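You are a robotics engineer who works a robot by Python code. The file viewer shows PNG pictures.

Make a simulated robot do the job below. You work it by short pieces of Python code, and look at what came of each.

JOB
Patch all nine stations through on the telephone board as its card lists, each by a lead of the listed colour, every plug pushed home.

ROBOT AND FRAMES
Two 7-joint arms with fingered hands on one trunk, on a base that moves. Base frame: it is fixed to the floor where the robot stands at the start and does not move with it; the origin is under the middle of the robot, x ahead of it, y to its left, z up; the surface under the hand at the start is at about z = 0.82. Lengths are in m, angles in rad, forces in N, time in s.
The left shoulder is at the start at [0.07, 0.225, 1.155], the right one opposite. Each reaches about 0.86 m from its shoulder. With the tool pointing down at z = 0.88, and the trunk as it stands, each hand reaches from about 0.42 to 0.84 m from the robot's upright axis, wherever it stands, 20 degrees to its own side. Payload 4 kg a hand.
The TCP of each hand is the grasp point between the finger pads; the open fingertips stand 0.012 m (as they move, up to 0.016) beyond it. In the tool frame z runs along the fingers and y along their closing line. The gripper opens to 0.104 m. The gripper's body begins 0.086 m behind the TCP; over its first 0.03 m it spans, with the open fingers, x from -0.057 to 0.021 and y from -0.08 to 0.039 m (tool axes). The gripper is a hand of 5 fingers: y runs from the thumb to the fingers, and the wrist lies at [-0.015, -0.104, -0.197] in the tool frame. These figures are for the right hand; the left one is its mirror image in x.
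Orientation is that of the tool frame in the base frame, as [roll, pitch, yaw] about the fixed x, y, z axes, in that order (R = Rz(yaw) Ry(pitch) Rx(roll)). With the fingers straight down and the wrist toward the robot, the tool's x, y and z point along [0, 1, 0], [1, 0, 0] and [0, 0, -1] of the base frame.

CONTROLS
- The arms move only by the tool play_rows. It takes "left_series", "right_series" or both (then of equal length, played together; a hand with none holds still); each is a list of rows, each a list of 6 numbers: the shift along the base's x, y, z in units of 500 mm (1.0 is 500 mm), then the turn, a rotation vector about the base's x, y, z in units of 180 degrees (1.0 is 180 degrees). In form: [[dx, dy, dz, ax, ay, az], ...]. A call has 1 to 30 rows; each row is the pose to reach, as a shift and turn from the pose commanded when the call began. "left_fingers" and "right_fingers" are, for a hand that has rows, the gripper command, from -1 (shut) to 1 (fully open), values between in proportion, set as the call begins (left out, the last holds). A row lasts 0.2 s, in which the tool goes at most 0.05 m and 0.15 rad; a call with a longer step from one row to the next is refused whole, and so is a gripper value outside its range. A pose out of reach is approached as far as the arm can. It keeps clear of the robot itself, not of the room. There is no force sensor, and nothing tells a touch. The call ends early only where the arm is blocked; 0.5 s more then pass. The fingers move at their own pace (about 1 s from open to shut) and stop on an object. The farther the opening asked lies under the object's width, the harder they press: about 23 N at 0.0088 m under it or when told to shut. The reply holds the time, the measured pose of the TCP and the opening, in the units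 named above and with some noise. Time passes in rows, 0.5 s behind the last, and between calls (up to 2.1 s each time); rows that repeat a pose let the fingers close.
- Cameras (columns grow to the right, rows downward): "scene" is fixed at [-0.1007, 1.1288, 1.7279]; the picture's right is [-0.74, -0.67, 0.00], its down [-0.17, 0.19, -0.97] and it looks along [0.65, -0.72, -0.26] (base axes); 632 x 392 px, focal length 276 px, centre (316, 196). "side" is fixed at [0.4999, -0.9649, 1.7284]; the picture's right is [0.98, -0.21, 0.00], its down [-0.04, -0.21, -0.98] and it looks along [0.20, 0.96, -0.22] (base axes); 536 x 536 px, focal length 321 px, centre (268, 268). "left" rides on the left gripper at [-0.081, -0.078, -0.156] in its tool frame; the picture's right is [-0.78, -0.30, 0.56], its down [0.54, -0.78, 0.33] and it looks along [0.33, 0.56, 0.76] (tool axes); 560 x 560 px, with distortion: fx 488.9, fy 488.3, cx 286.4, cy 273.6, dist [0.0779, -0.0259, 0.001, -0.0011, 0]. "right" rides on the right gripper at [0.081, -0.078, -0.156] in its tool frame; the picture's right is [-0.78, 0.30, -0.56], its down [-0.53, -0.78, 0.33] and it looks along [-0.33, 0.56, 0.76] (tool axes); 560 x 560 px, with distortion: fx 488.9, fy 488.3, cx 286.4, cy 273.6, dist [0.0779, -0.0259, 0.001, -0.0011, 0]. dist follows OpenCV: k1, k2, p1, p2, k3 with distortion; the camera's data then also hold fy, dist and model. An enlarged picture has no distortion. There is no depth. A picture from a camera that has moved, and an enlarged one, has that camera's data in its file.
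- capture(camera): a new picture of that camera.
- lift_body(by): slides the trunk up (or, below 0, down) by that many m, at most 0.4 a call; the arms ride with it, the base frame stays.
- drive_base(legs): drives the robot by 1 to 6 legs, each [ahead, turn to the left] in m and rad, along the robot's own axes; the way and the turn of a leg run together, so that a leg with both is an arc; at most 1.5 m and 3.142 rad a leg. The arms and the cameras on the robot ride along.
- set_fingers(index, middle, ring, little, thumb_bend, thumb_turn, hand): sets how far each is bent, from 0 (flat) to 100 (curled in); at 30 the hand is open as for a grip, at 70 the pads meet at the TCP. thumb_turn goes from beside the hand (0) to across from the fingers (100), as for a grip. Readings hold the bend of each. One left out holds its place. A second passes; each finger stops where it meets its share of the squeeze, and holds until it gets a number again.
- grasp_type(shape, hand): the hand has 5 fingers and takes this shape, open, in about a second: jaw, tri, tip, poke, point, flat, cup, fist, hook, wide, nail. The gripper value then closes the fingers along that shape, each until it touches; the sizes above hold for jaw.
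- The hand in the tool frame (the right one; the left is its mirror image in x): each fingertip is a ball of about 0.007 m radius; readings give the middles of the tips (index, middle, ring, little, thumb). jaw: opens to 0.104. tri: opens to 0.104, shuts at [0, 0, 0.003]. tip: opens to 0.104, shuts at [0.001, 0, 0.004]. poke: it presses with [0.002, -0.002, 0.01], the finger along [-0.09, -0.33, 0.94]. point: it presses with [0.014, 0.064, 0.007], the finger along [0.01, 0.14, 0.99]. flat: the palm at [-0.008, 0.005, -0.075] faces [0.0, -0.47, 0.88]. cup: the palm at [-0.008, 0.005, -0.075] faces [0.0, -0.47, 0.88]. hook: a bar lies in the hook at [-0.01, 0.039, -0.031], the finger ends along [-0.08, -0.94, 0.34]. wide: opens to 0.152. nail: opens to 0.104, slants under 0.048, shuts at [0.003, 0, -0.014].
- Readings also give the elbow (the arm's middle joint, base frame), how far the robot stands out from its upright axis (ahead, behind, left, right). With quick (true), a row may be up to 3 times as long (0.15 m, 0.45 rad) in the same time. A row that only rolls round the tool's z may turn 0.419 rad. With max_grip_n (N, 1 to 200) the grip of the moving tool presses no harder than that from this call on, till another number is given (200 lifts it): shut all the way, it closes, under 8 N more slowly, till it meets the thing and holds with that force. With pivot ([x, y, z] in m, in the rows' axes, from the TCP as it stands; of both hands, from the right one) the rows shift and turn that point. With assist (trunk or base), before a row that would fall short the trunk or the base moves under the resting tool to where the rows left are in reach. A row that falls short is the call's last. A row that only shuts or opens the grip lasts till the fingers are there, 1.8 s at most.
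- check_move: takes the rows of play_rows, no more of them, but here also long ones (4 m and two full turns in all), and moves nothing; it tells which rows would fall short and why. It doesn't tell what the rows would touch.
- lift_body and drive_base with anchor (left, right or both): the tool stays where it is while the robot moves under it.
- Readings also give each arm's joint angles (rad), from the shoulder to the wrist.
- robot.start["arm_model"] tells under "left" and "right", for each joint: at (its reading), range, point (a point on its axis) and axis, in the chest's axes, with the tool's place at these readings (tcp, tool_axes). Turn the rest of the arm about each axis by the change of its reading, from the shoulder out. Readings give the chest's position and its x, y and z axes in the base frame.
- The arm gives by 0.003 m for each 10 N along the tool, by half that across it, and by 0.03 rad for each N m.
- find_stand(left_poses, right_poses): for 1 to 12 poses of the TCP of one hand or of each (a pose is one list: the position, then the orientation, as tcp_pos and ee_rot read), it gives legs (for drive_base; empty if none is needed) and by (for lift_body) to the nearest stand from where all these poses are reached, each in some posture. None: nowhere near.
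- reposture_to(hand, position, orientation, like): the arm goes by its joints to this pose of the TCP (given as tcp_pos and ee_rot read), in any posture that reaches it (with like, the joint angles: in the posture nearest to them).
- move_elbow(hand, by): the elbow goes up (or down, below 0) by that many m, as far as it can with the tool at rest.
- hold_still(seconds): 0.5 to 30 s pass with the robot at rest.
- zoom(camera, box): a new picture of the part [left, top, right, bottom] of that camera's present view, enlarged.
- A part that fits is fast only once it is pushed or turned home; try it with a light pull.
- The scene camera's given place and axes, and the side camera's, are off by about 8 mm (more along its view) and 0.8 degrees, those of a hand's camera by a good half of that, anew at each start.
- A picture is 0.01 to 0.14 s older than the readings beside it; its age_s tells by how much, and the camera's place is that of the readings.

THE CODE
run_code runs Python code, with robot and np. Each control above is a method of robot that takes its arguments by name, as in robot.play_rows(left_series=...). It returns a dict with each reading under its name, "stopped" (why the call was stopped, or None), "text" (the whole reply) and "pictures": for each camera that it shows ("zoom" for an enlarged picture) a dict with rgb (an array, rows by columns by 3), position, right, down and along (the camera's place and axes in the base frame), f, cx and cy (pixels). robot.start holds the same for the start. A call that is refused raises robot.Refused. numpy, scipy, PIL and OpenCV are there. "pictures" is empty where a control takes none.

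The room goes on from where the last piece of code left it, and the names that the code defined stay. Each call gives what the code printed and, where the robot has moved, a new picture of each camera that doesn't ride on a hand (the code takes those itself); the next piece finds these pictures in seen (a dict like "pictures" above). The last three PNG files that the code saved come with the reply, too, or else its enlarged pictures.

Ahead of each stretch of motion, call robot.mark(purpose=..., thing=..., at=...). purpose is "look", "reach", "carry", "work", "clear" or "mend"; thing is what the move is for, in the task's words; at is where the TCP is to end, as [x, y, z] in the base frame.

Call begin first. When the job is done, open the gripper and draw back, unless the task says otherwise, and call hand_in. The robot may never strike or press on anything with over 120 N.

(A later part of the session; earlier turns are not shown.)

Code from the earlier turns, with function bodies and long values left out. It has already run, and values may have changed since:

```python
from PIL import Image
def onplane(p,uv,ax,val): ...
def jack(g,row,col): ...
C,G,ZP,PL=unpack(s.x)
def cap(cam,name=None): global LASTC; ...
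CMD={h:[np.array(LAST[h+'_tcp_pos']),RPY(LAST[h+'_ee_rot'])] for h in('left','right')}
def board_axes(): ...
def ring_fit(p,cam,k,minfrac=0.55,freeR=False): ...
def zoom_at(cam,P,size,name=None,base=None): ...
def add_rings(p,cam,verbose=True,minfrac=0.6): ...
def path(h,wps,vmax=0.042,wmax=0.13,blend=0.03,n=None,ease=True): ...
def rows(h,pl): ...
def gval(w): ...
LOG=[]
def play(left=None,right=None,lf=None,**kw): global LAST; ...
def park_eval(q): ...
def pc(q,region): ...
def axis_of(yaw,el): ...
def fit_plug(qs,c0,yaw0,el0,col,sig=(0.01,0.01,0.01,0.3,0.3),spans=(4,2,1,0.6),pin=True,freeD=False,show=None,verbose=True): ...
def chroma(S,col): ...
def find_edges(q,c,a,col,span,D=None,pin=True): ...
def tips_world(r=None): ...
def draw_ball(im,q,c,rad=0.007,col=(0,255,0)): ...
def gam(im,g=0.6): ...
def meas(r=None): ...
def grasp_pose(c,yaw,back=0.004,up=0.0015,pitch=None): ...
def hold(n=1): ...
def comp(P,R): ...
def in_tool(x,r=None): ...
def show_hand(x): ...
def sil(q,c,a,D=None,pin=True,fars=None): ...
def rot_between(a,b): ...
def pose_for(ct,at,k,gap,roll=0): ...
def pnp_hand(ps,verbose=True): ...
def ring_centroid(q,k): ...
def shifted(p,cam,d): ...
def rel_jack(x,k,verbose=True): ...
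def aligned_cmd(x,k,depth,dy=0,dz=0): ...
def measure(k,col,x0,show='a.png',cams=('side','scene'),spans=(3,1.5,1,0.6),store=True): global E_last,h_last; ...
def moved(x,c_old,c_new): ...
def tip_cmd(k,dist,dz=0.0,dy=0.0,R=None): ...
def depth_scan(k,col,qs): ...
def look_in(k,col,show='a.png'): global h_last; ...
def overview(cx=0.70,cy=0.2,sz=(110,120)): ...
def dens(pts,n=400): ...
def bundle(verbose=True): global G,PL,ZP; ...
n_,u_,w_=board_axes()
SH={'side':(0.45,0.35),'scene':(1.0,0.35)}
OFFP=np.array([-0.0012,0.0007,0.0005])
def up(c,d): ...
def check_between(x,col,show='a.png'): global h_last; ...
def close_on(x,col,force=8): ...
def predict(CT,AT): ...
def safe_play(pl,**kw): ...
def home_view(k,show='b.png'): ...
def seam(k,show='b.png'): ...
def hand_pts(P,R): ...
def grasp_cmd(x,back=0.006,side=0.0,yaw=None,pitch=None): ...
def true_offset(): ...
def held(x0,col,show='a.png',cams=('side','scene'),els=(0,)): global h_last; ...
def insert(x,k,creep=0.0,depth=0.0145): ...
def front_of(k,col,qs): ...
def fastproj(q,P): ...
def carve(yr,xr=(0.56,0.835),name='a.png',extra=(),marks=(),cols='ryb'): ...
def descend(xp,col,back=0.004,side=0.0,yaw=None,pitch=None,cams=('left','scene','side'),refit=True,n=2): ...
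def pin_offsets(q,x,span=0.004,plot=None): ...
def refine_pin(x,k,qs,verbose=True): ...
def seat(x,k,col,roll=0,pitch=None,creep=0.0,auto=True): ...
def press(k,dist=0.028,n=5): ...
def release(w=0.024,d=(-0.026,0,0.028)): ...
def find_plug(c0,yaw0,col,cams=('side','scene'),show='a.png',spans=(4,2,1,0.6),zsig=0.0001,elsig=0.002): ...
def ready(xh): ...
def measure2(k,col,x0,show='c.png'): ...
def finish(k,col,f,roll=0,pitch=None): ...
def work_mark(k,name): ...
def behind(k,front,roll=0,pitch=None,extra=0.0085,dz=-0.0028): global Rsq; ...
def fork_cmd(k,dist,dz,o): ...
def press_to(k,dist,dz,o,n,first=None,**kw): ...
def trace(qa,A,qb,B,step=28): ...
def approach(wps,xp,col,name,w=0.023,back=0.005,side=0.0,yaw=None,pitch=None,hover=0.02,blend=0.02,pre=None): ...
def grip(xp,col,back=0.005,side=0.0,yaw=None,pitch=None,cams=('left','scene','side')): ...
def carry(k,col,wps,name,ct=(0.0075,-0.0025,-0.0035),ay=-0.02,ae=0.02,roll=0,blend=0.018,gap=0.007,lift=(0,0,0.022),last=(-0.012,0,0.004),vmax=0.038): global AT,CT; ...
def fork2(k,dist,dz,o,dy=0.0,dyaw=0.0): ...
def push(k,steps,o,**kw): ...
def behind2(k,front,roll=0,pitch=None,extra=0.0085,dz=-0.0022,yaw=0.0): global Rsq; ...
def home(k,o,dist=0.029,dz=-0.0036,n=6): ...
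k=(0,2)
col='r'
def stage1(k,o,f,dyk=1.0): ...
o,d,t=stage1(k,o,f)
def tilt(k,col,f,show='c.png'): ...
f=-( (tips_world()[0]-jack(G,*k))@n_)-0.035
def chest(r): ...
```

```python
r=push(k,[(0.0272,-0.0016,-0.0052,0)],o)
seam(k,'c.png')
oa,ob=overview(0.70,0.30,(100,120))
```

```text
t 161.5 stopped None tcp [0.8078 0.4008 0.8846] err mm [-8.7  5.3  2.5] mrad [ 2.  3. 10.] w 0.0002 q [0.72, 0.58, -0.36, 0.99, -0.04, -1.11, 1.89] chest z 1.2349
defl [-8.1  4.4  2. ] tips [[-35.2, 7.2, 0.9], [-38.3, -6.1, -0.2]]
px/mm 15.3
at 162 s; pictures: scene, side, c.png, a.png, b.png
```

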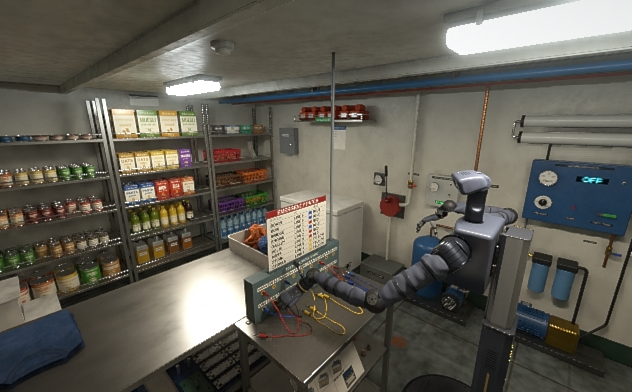

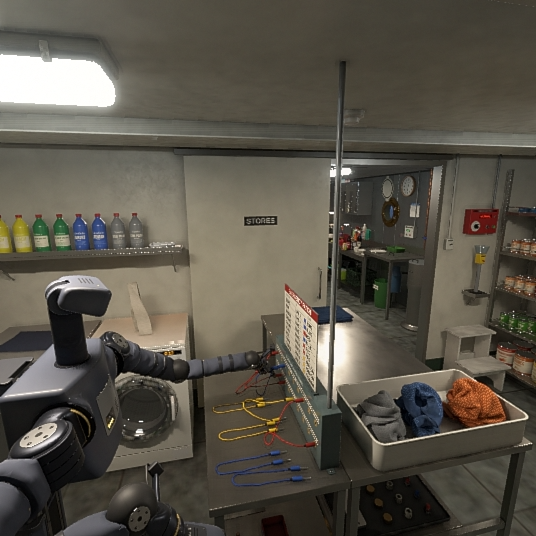

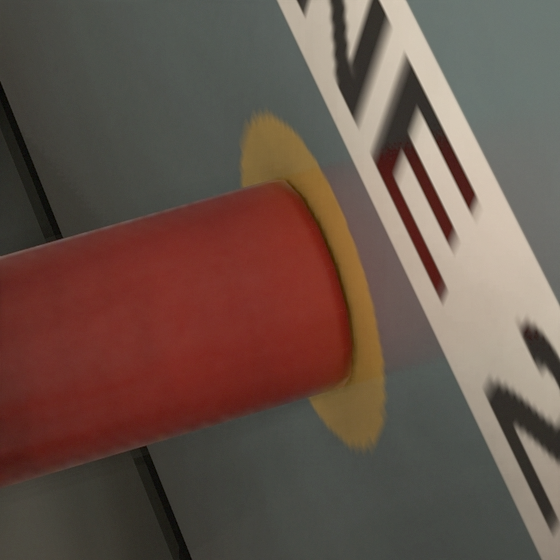

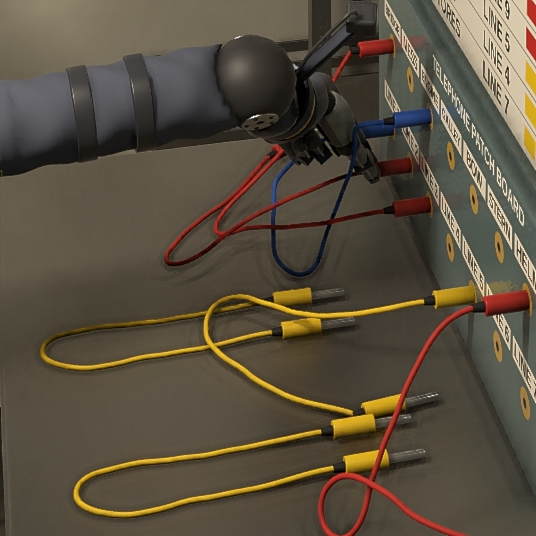

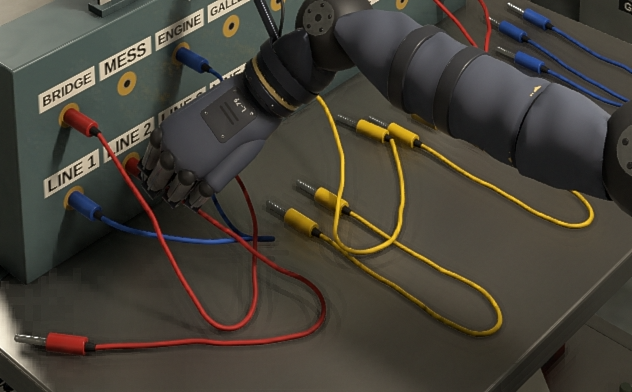

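```python
qa=shifted(oa,'side',SH['side']); qb=shifted(ob,'scene',SH['scene'])
np.set_printoptions(precision=3)
print('yellow L5 strand'); print(trace(qa,[(425,302),(390,308),(345,315),(310,315),(280,308),(250,297),(225,299),(208,315),(207,338),(225,362),(260,388),(300,402),(350,412)],qb,[(312,92),(322,102),(335,130),(343,170),(339,205),(334,232),(345,249),(365,251),(390,244),(401,220),(403,190),(398,160),(392,140)]))
print('blue'); print(trace(qa,[(352,160),(340,195),(325,235),(316,265),(300,275),(282,268),(274,240),(274,200),(283,170)],qb,[(205,180),(215,198),(228,222),(245,237),(262,241),(274,239),(250,239),(200,241),(150,234)]))
np.set_printoptions(precision=4)
xp=find_plug([0.718,0.304,ZP],-0.0,'y',show='a.png'); x7=find_plug([0.718,0.264,ZP],0,'y',show='b.png')
```

```text
yellow L5 strand
[[0.806 0.202 0.88  0.005]
 [0.785 0.206 0.878 0.   ]
 [0.763 0.215 0.87  0.   ]
 [0.742 0.228 0.862 0.   ]
 [0.721 0.245 0.854 0.   ]
 [0.702 0.268 0.847 0.   ]
 [0.683 0.298 0.838 0.   ]
 [0.66  0.308 0.834 0.   ]
 [0.642 0.287 0.83  0.   ]
 [0.644 0.259 0.823 0.   ]
 [0.658 0.234 0.82  0.   ]
 [0.673 0.212 0.819 0.   ]
 [0.692 0.191 0.821 0.   ]
 [0.711 0.173 0.825 0.   ]
 [0.731 0.158 0.829 0.   ]]
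blue
[[0.778 0.38  0.897 0.024]
 [0.777 0.375 0.889 0.011]
 [0.774 0.371 0.88  0.   ]
 [0.767 0.368 0.867 0.   ]
 [0.761 0.366 0.853 0.   ]
 [0.756 0.361 0.84  0.   ]
 [0.751 0.354 0.829 0.   ]
 [0.738 0.346 0.823 0.   ]
 [0.722 0.34  0.829 0.   ]
 [0.712 0.346 0.838 0.   ]
 [0.712 0.359 0.847 0.   ]
 [0.714 0.375 0.854 0.   ]
 [0.717 0.391 0.861 0.   ]
 [0.722 0.407 0.867 0.   ]
 [0.73  0.425 0.873 0.   ]]
plug [0.7183 0.3046 0.829 ] yaw 0.004 el -0.015 sd mm [0.05 0.04 0.04] [0.002 0.002] n [72, 62] inl 118 
plug [0.7178 0.2634 0.8291] yaw 0.012 el -0.016 sd mm [0.07 0.05 0.04] [0.002 0.002] n [47, 48] inl 77
at 162 s; pictures: a.png, b.png
```

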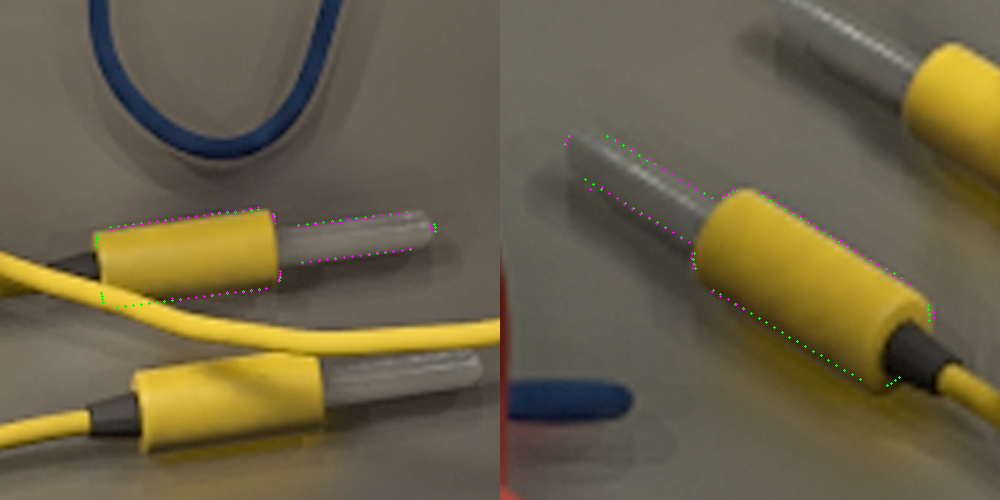

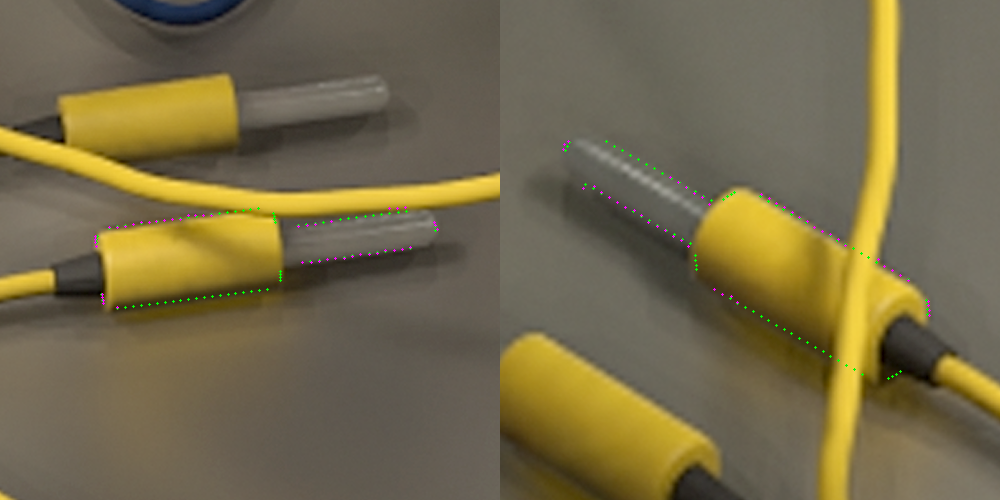

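```python
release(0.021,d=(-0.03,0.003,0.024))
r=approach([[0.735,0.40,0.945],[0.712,0.35,0.945],[0.718,0.303,0.905]],xp,'y','yellow plug for LINE 4',w=0.021,yaw=0.02,back=0.004,pre=[(0.008,0,0.04)])
oa,ob=overview(0.70,0.30,(80,90))
```

```text
t 162.6 stopped None tcp [0.7856 0.4013 0.9074] err mm [-0.9  2.8  1.3] mrad [ 0. -2. -1.] w 0.0205 q [0.63, 0.67, -0.34, 1.19, 0.03, -1.21, 1.89] chest z 1.236
t 164.4 stopped None tcp [0.7121 0.3044 0.8511] err mm [-1.  -0.2  0.6] mrad [ 0. -0. -0.] w 0.0207 q [0.34, 0.63, -0.37, 1.57, -0.11, -1.39, 2.12] chest z 1.2356
at 164 s; pictures: scene, side, a.png, b.png
```

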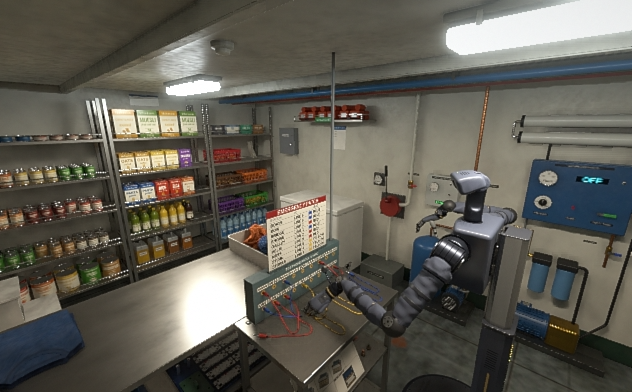

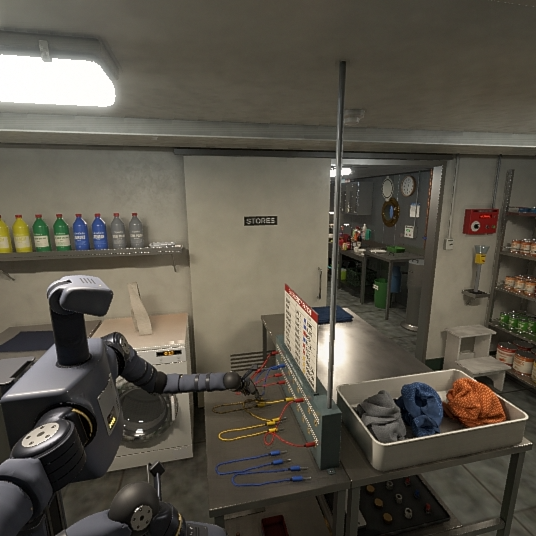

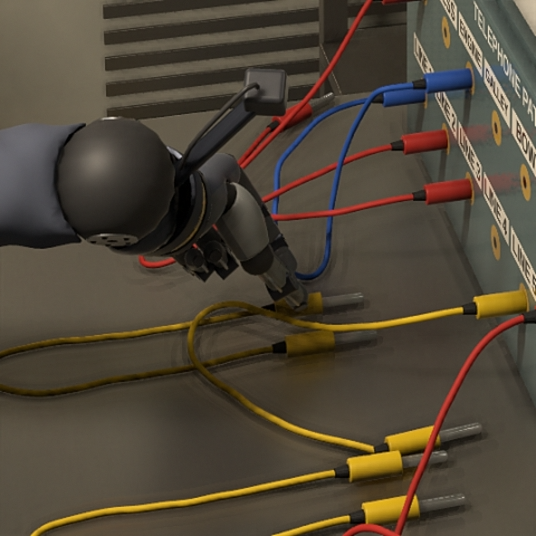

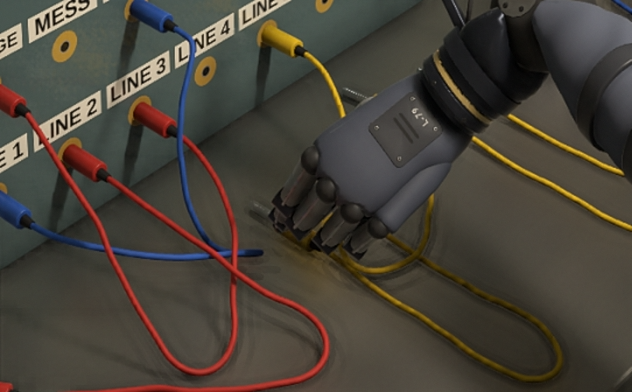

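```python
xh=grip(xp,'y',yaw=0.02,back=0.004,cams=('left','side'))
```

```text
pnp [(0, 2)] [ 0.2 -0.  -0.1 -0.  -0.1 -0. ] res px 0.0
offset [-1.  -0.2  0.7]
plug [0.719  0.3047 0.8287] yaw 0.009 el -0.010 sd mm [0.05 0.04 0.08] [0.002 0.004] n [70, 49] inl 104 
t 165.4 stopped None tcp [0.7123 0.3056 0.8319] err mm [-1.3  0.2  1.3] mrad [-1. -2. -0.] w 0.021 q [0.33, 0.61, -0.38, 1.52, -0.13, -1.34, 2.14] chest z 1.2356
[[0.7152 0.3237 0.8294]
 [0.7155 0.2878 0.8303]]
in hand (fwd,left,up mm from TCP) [ 5.77 -1.86 -2.31] axis [ 1.    -0.004 -0.03 ] tipmid [ 3.1  0.  -2.1]
t 166.7 stopped None tcp [0.7118 0.3058 0.832 ] err mm [-1.8  0.4  1.4] mrad [ 0. -2. -0.] w 0.0067 q [0.33, 0.61, -0.38, 1.52, -0.13, -1.34, 2.14] chest z 1.2356
[0.0003, 0.0107, 0.0034] [-0.0014, -0.0118, 0.0036]
in hand (fwd,left,up mm from TCP) [ 6.28 -1.89 -2.47] axis [ 1.     0.005 -0.031] tipmid [ 2.5 -0.6 -2.6]
at 167 s; pictures: scene, side, b.png, a.png
```

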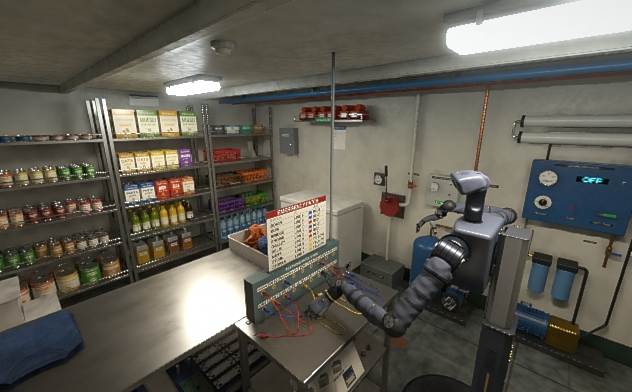

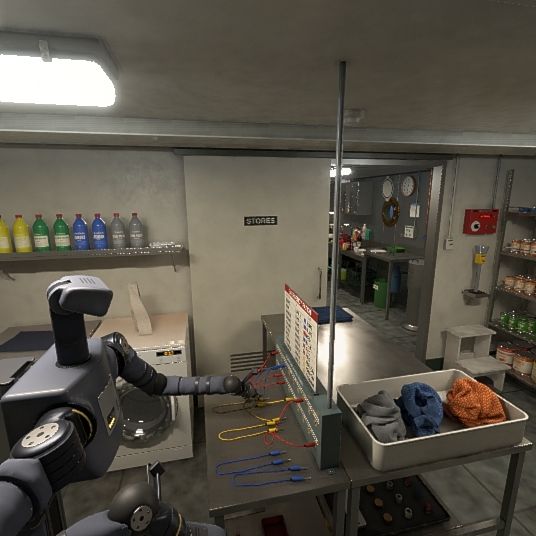

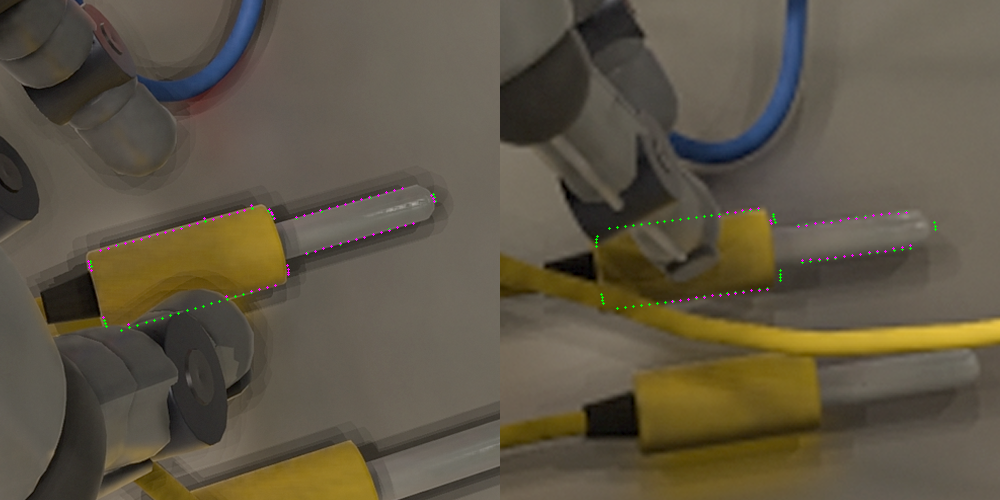

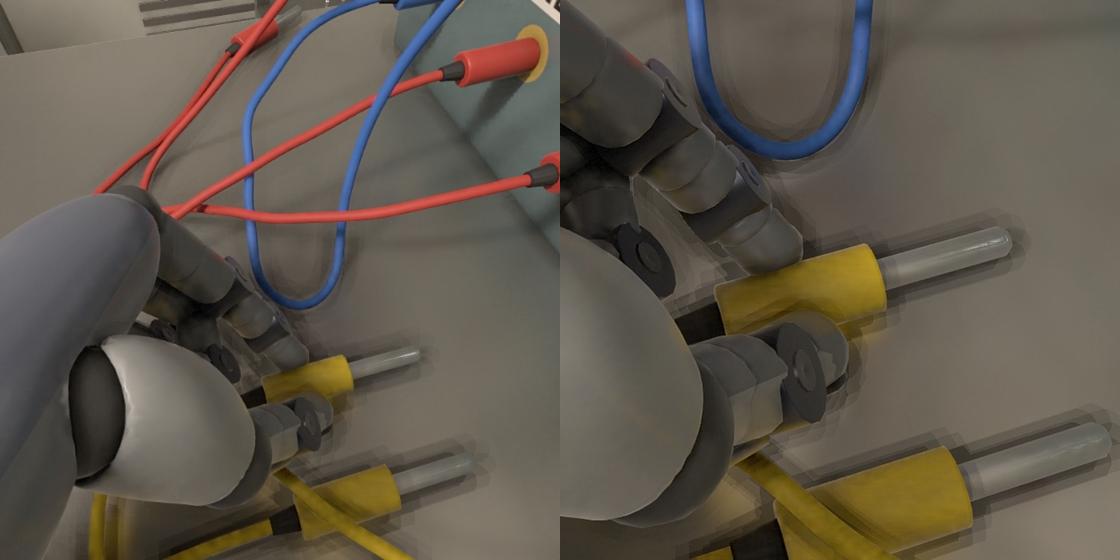

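```python
k=(0,4); col='y'
x=carry(k,col,[[0.748,0.284,0.868]],'yellow plug to LINE 4',lift=(0.006,-0.002,0.015),last=(-0.012,0.002,0.0))
oa,ob=overview(0.70,0.25,(90,110))
```

```text
t 168.3 stopped None tcp [0.7891 0.2708 0.8842] err mm [ 1.6  0.6 -0.6] mrad [-1. -3. -2.] w 0.0049 q [0.62, 0.48, -0.45, 1.32, -0.15, -1.43, 2.05] chest z 1.2353
5 [-0.0009, 0.0122, 0.0044] [-0.0001, -0.0116, 0.0034]
pnp [(0, 4), (0, 4), (1, 3), (1, 4)] [ 0.3  0.8 -0.8 -0.7 -0.2  0.4] res px 0.2
plug [0.7937 0.2704 0.8807] yaw -0.070 el -0.014 sd mm [0.04 0.05 0.08] [0.002 0.003] n [67, 56, 21] inl 128 
tip rel jack mm (in,left,up) [-7.22 -1.89 -1.58] yaw -0.080 el -0.014
pin refine mm [0.03 0.01] [-0.001  0.001] res [ 0.02  0.02 -0.07 -0.03  0.28 -0.11]
tip rel jack mm (in,left,up) [-7.22 -1.88 -1.56] yaw -0.081 el -0.013
pin refine mm [0.03 0.01] [-0.001  0.001] res [ 0.02  0.02 -0.07 -0.03  0.28 -0.11]
tip rel jack mm (in,left,up) [-7.22 -1.88 -1.56] yaw -0.081 el -0.013
in hand (fwd,left,up mm from TCP) [ 4.64 -0.5  -3.44] axis [ 0.995 -0.099  0.005] tipmid [ 2.6  0.3 -2.9]
at 168 s; pictures: scene, side, c.png, a.png, b.png
```

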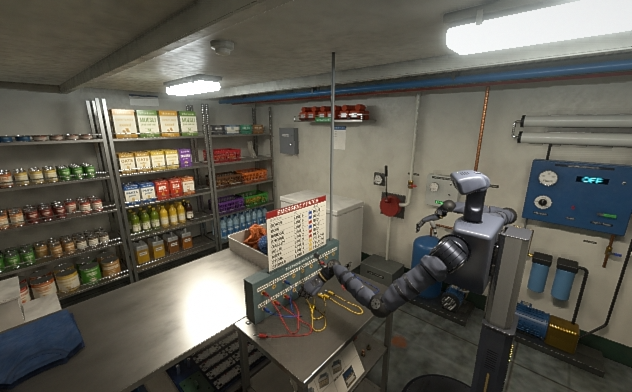

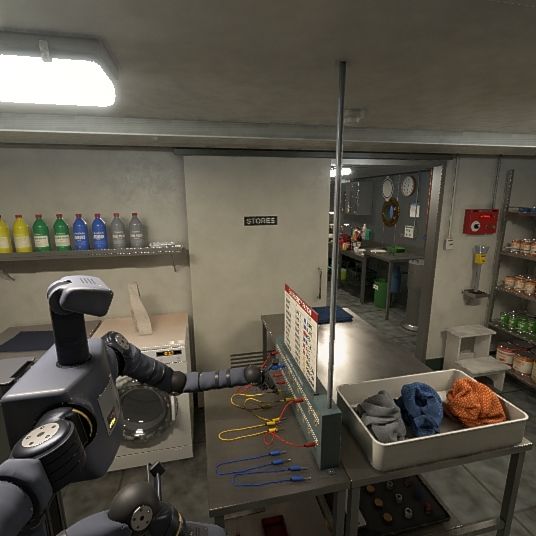

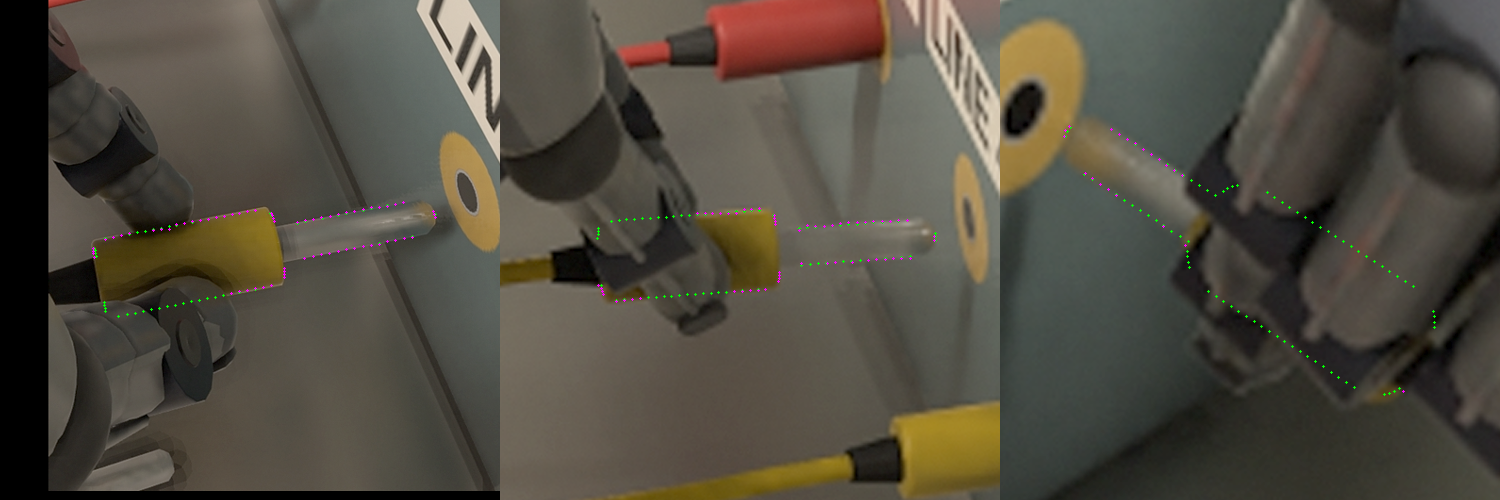

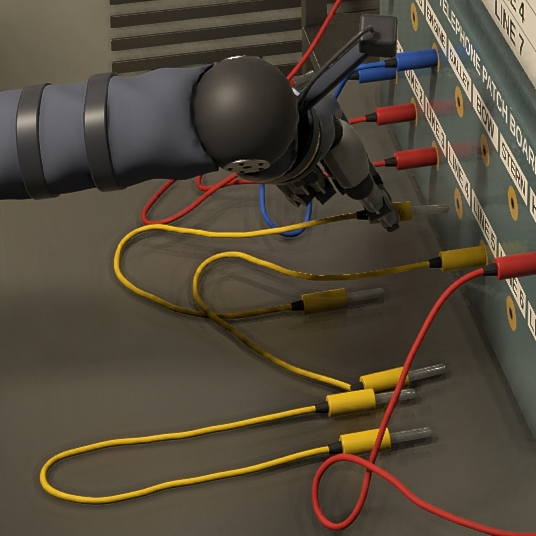

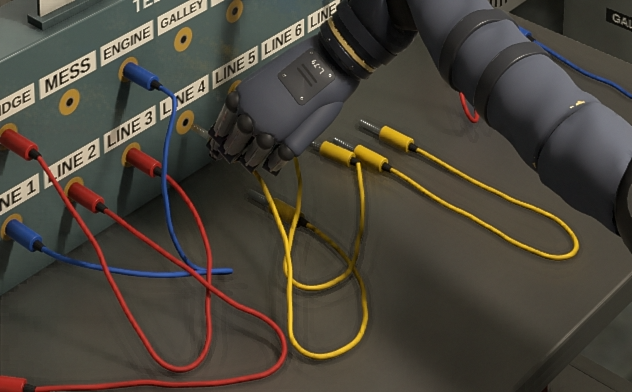

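```python
work_mark(k,'yellow plug into LINE 4')
insert(x,k)
qs=look_in(k,col); f=front_of(k,col,qs); print(f)
```

```text
t 169.9 stopped None tcp [0.8067 0.2683 0.8855] err mm [-2.3  0.4 -0.1] mrad [-2. -1. -0.] w 0.006 q [0.7, 0.4, -0.46, 1.18, -0.22, -1.43, 2.11] chest z 1.2353
left [(np.float64(49.7), np.float64(18.2))]; side [(np.float64(74.2), np.float64(60.7)), (np.float64(51.0), np.float64(48.5)), (np.float64(30.2), np.float64(19.0))]; scene [(np.float64(22.5), np.float64(19.2)), (np.float64(11.0), np.float64(6.0)), (np.float64(3.0), np.float64(-0.0))]; 
0.01799999999999996
at 170 s; pictures: scene, side, a.png
```

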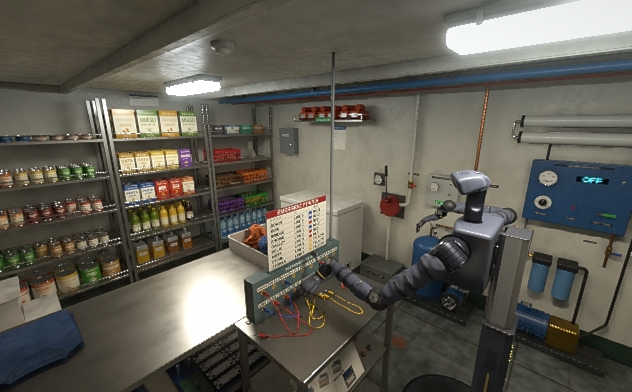

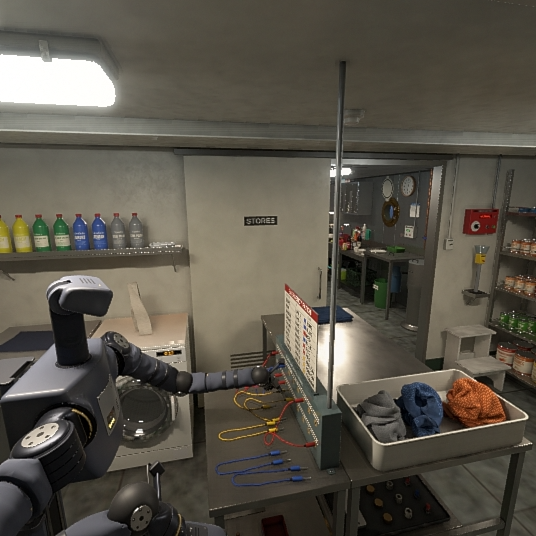

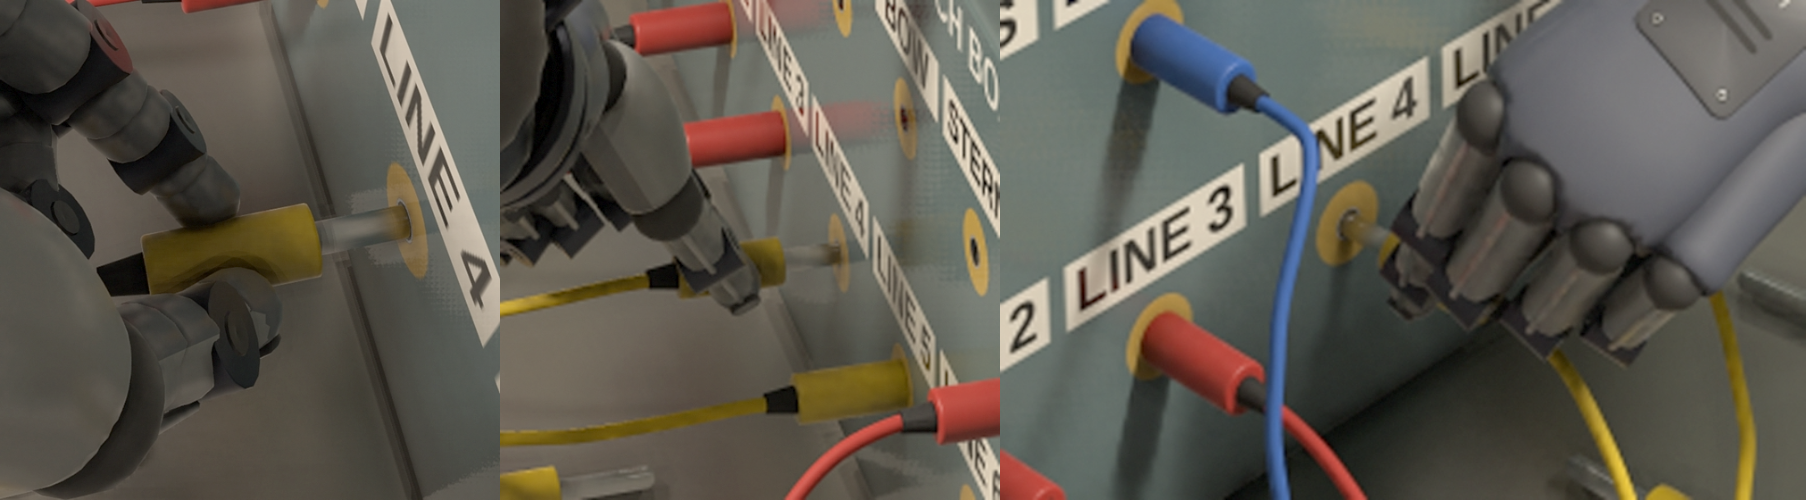

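```python
def rear_of(k,x):
    n,u,w=board_axes(); p=x[:3]-0.016*axis_of(*x[3:5])-jack(G,*k); return np.array([p@n,p@u,p@w])
o,mid=behind2(k,f,dz=-0.0028)
xt=tilt(k,col,f+0.0005); re=rear_of(k,xt)
```

```text
t 171.8 stopped None tcp [0.7876 0.2709 0.88  ] err mm [ 0.6  2.3 -0.9] mrad [ 3. -1.  3.] w 0.0175 q [0.6, 0.49, -0.46, 1.33, -0.15, -1.4, 2.06] chest z 1.2352
pnp [(0, 4), (1, 4)] [ 1.1 -0.3 -0.9 -0.4 -0.5  0.5] res px 0.0
offset [ 0.4  3.3 -0.9] OFFP [-1.2  0.7  0.5] true tip mid [-57.5   2.6  -4.5]
pnp [(0, 4), (1, 4)] [ 1.1 -0.3 -0.9 -0.4 -0.5  0.5] res px 0.1
plug [0.8127 0.2684 0.8808] yaw 0.019 el 0.013 sd mm [0.04 0.03 0.06] [0.002 0.003] n [82, 77, 51] inl 133 
tip rel jack mm (in,left,up) [11.97  0.03 -0.27] yaw 0.009 el 0.013
rear [-50.02  -0.54  -1.07]; front [-18.03  -0.25  -0.65]; mouth [ 0.47 -0.08 -0.42];
at 172 s; pictures: scene, side, c.png
```

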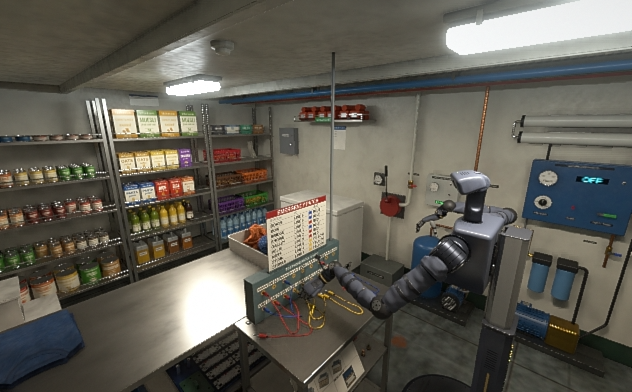

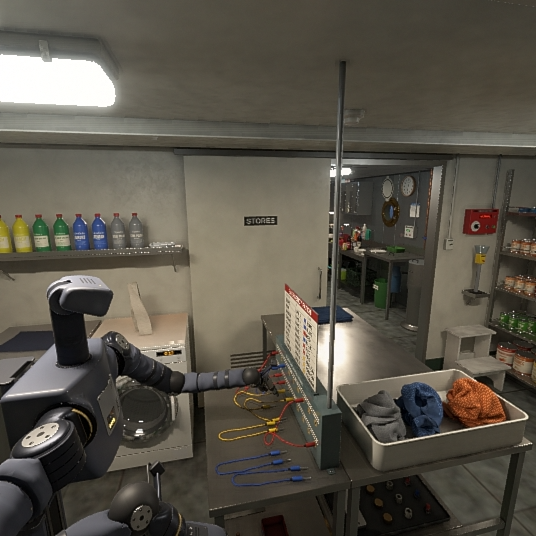

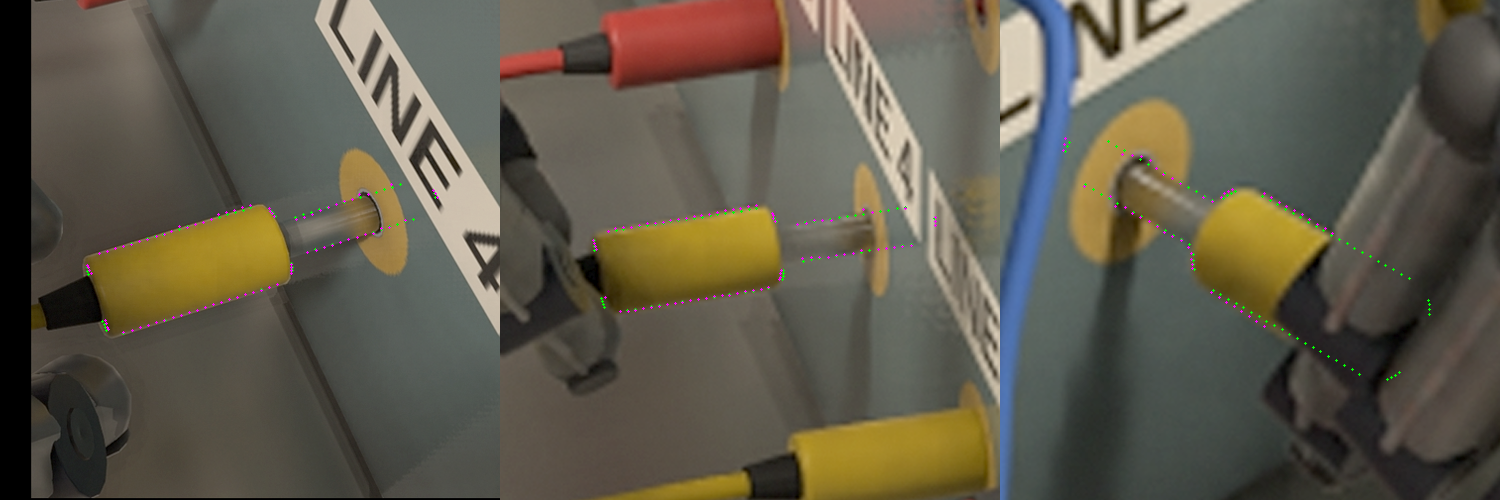

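```python
def stageA(k,col,f,dy,dz=-0.001,show='c.png'):
    st=[(f+0.0375,dz-0.0002,dy*0.85,0),(f+0.032,dz,dy,0),(0.0445,dz,dy*1.05,0)]
    r=play(left=hold(1)+[fork2(k,d,z,OFFP,y,w) for d,z,y,w in st],lf=gval(0.002),max_grip_n=23)
    d=np.array(r['left_tcp_pos'])-CMD['left'][0]-OFFP; t=tips_world()[[0,4]]-jack(G,*k)
    print('defl',np.round(d*1000,1),'tips',np.round(t*1000,1).tolist())
    xt=tilt(k,col,-t[0]@n_-0.035,show); return rear_of(k,xt),d
re,d=stageA(k,col,f,-0.0025)
```

```text
t 173.9 stopped None tcp [0.7956 0.2685 0.8839] err mm [-5.5  2.4  1.2] mrad [2. 4. 7.] w 0.0 q [0.64, 0.47, -0.46, 1.28, -0.16, -1.4, 2.05] chest z 1.2348
defl [-4.3  1.7  0.7] tips [[-47.6, 8.0, -1.1], [-50.3, -7.5, -0.7]]
pnp [(0, 4), (1, 3), (1, 4)] [ 2.4 -1.2  0.7 -0.3  0.9 -0.2] res px 0.2
plug [0.8202 0.2688 0.8824] yaw 0.010 el -0.015 sd mm [0.03 0.03 0.05] [0.003 0.004] n [74, 75, 46] inl 125 
tip rel jack mm (in,left,up) [19.44 -0.04  0.14] yaw 0.000 el -0.015
rear [-42.54  -0.08   1.09]; front [-10.55  -0.01   0.54]; mouth [1.99 0.01 0.32];
at 174 s; pictures: scene, side, c.png
```

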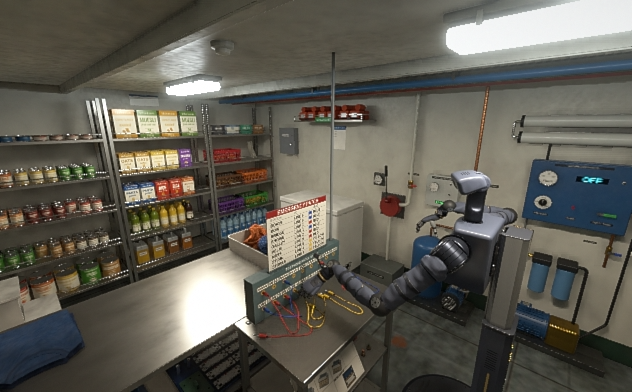

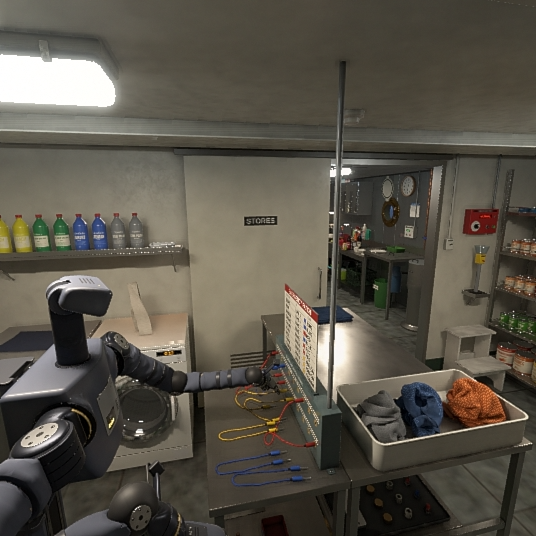

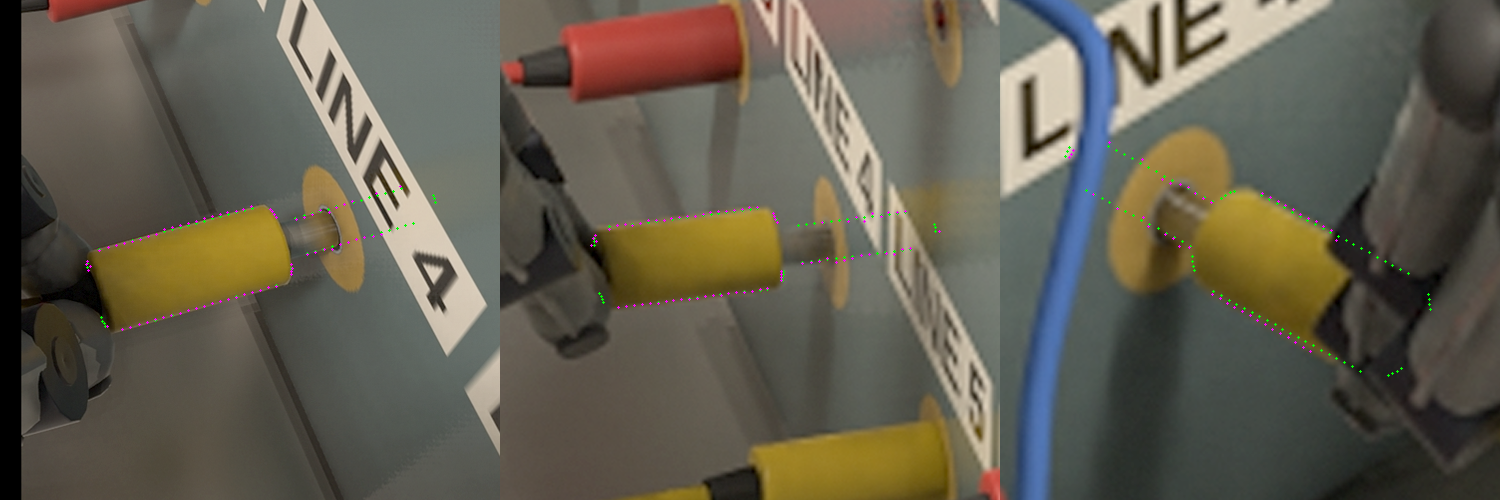

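```python
def stageB(k,re,dy,dz=-0.001,end=0.0272):
    y=dy*1.05-0.8*re[1]+0.25*dy; z=dz-0.8*re[2]-0.001
    r=push(k,[(0.039,(z+dz)/2-0.3*re[2],(y+dy)/2,0),(0.033,z,y,0),(end,z,y,0)],OFFP); seam(k,'c.png'); return y,z
yz=stageB(k,re,-0.0025)
oa,ob=overview(0.70,0.22,(90,110))
```

```text
t 174.9 stopped None tcp [0.809  0.2683 0.8828] err mm [-9.4  2.6  2. ] mrad [ 4.  7. 12.] w 0.0 q [0.68, 0.44, -0.47, 1.19, -0.17, -1.36, 2.05] chest z 1.235
defl [-8.2  1.9  1.5] tips [[-34.3, 7.9, -2.2], [-38.5, -7.4, -3.6]]
px/mm 15.7
at 175 s; pictures: scene, side, c.png, a.png, b.png
```

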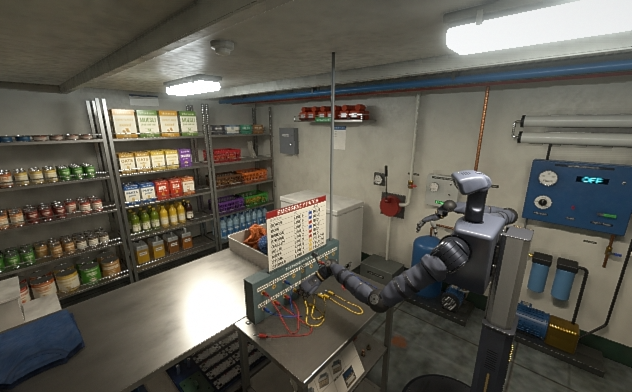

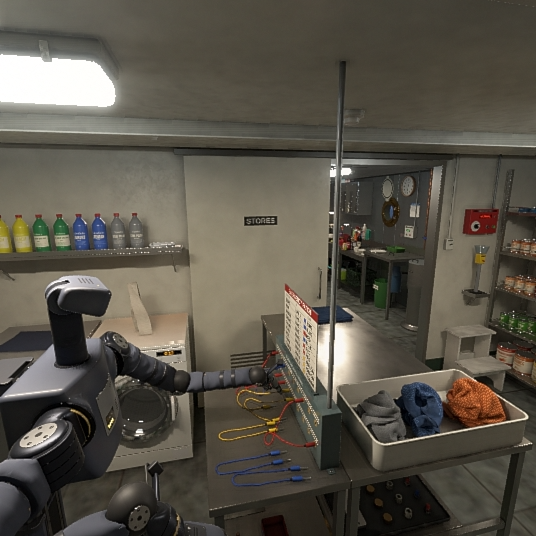

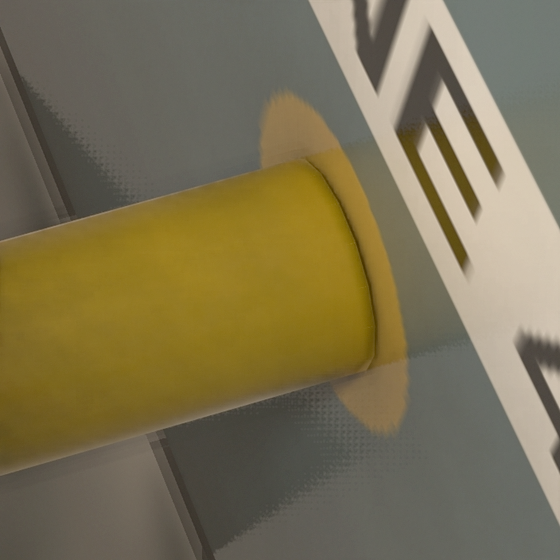

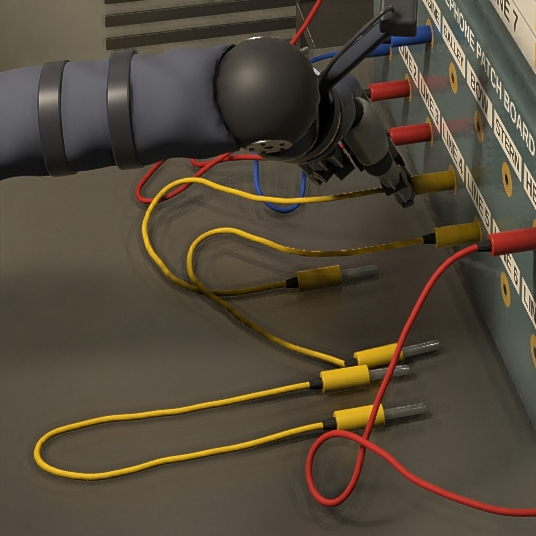

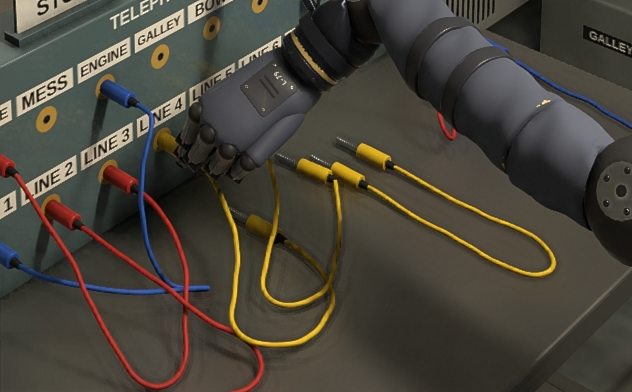

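```python
qa=shifted(oa,'side',SH['side']); qb=shifted(ob,'scene',SH['scene'])
np.set_printoptions(precision=3)
print('L5 strand'); print(trace(qa,[(345,253),(320,254),(290,250),(260,238),(230,230),(205,237),(190,258),(192,280),(210,300),(250,328),(295,349),(345,361)],qb,[(272,165),(275,190),(275,220),(268,250),(263,280),(272,299),(295,304),(320,294),(333,275),(339,240),(339,205),(335,180)]))
print('L4 strand'); print(trace(qa,[(380,191),(340,196),(300,200),(260,198),(225,189),(195,181),(170,187),(150,210),(147,240),(163,270),(190,288),(220,294),(255,290),(285,284)],qb,[(205,172),(222,198),(234,230),(238,265),(233,300),(233,325),(250,341),(280,345),(310,338),(330,315),(332,290),(322,268),(305,253),(288,242)]))
np.set_printoptions(precision=4)
xp=find_plug([0.718,0.2634,ZP],0,'y',show='b.png')
```

```text
L5 strand
[[0.753 0.222 0.866 0.   ]
 [0.737 0.236 0.858 0.   ]
 [0.721 0.254 0.85  0.   ]
 [0.707 0.276 0.845 0.   ]
 [0.692 0.3   0.839 0.   ]
 [0.674 0.313 0.834 0.   ]
 [0.656 0.306 0.83  0.   ]
 [0.647 0.279 0.829 0.   ]
 [0.653 0.261 0.822 0.002]
 [0.664 0.239 0.822 0.   ]
 [0.677 0.22  0.821 0.   ]
 [0.69  0.203 0.821 0.   ]
 [0.704 0.186 0.823 0.   ]
 [0.719 0.171 0.826 0.   ]
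 [0.734 0.157 0.83  0.   ]]
L4 strand
[[0.79  0.272 0.877 0.003]
 [0.769 0.279 0.874 0.   ]
 [0.747 0.287 0.868 0.   ]
 [0.726 0.3   0.862 0.   ]
 [0.705 0.316 0.856 0.   ]
 [0.686 0.34  0.85  0.   ]
 [0.666 0.364 0.844 0.   ]
 [0.643 0.368 0.84  0.   ]
 [0.625 0.349 0.834 0.   ]
 [0.62  0.322 0.826 0.   ]
 [0.627 0.288 0.826 0.   ]
 [0.643 0.267 0.823 0.   ]
 [0.663 0.252 0.825 0.   ]
 [0.685 0.247 0.827 0.   ]
 [0.708 0.247 0.828 0.   ]]
plug [0.7214 0.2639 0.8306] yaw -0.039 el -0.000 sd mm [0.22 0.15 0.1 ] [0.005 0.002] n [26, 22] inl 33
at 175 s; pictures: b.png
```

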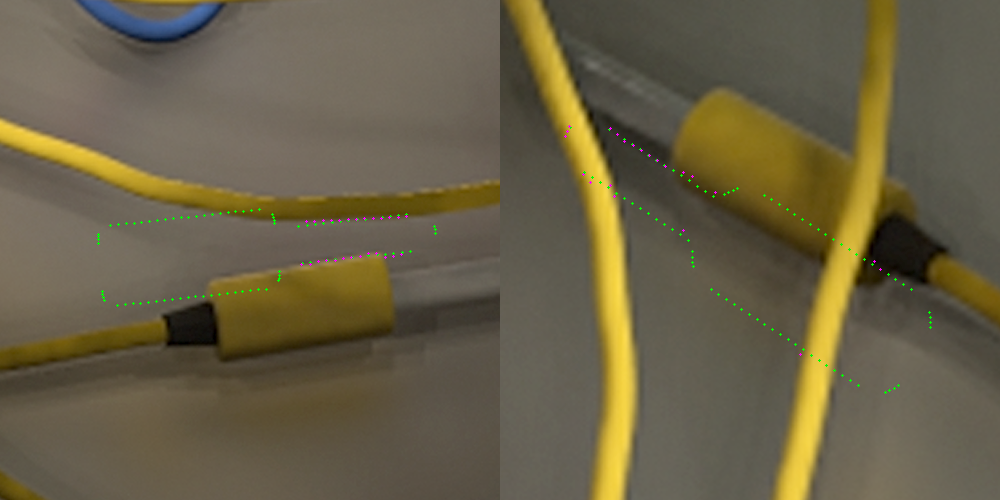

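```python
c0=onplane(qa,(319,277),2,ZP); print(c0, onplane(qb,(261,227),2,ZP))
xp=find_plug(c0,0.03,'y',show='b.png')
```

```text
[0.7392 0.249  0.8291] [0.7432 0.2484 0.8291]
plug [0.7393 0.2481 0.8287] yaw 0.038 el 0.004 sd mm [0.06 0.04 0.03] [0.002 0.002] n [83, 78] inl 131
at 175 s; pictures: b.png
```

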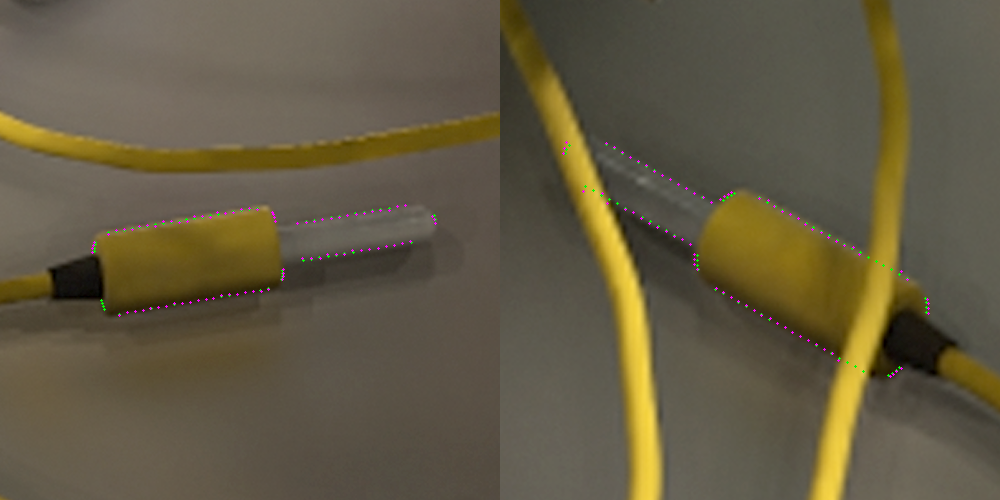

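```python
release(0.023,d=(-0.032,-0.002,0.024))
g=grasp_cmd(xp,back=0.006,yaw=0.05); print(g[0])
robot.mark(purpose='reach',thing='yellow plug for STERN',at=g[0].tolist())
pl=path('left',[up(g,[-0.012,0.002,0.08]),up(g,[-0.043,-0.004,0.055]),up(g,[-0.042,-0.002,0.016]),up(g,[-0.028,-0.001,0.005])],blend=0.012,vmax=0.035)
r=safe_play(pl)
oa,ob=overview(0.71,0.24,(60,70))
h=cap('left'); Image.fromarray(gam(h['rgb'],0.7)).save('c.png')
```

```text
t 176.5 stopped None tcp [0.7858 0.2626 0.9062] err mm [-0.6 -1.1  1.4] mrad [0. 2. 2.] w 0.0228 q [0.62, 0.49, -0.45, 1.4, -0.14, -1.47, 2.04] chest z 1.2355
[0.732  0.2479 0.8305]
t 178.8 stopped None tcp [0.7042 0.2473 0.8348] err mm [ 0.2  0.4 -0.7] mrad [-2.  3.  1.] w 0.0228 q [0.35, 0.54, -0.46, 1.6, -0.21, -1.49, 2.21] chest z 1.2352
at 179 s; pictures: scene, side, a.png, b.png, c.png
```

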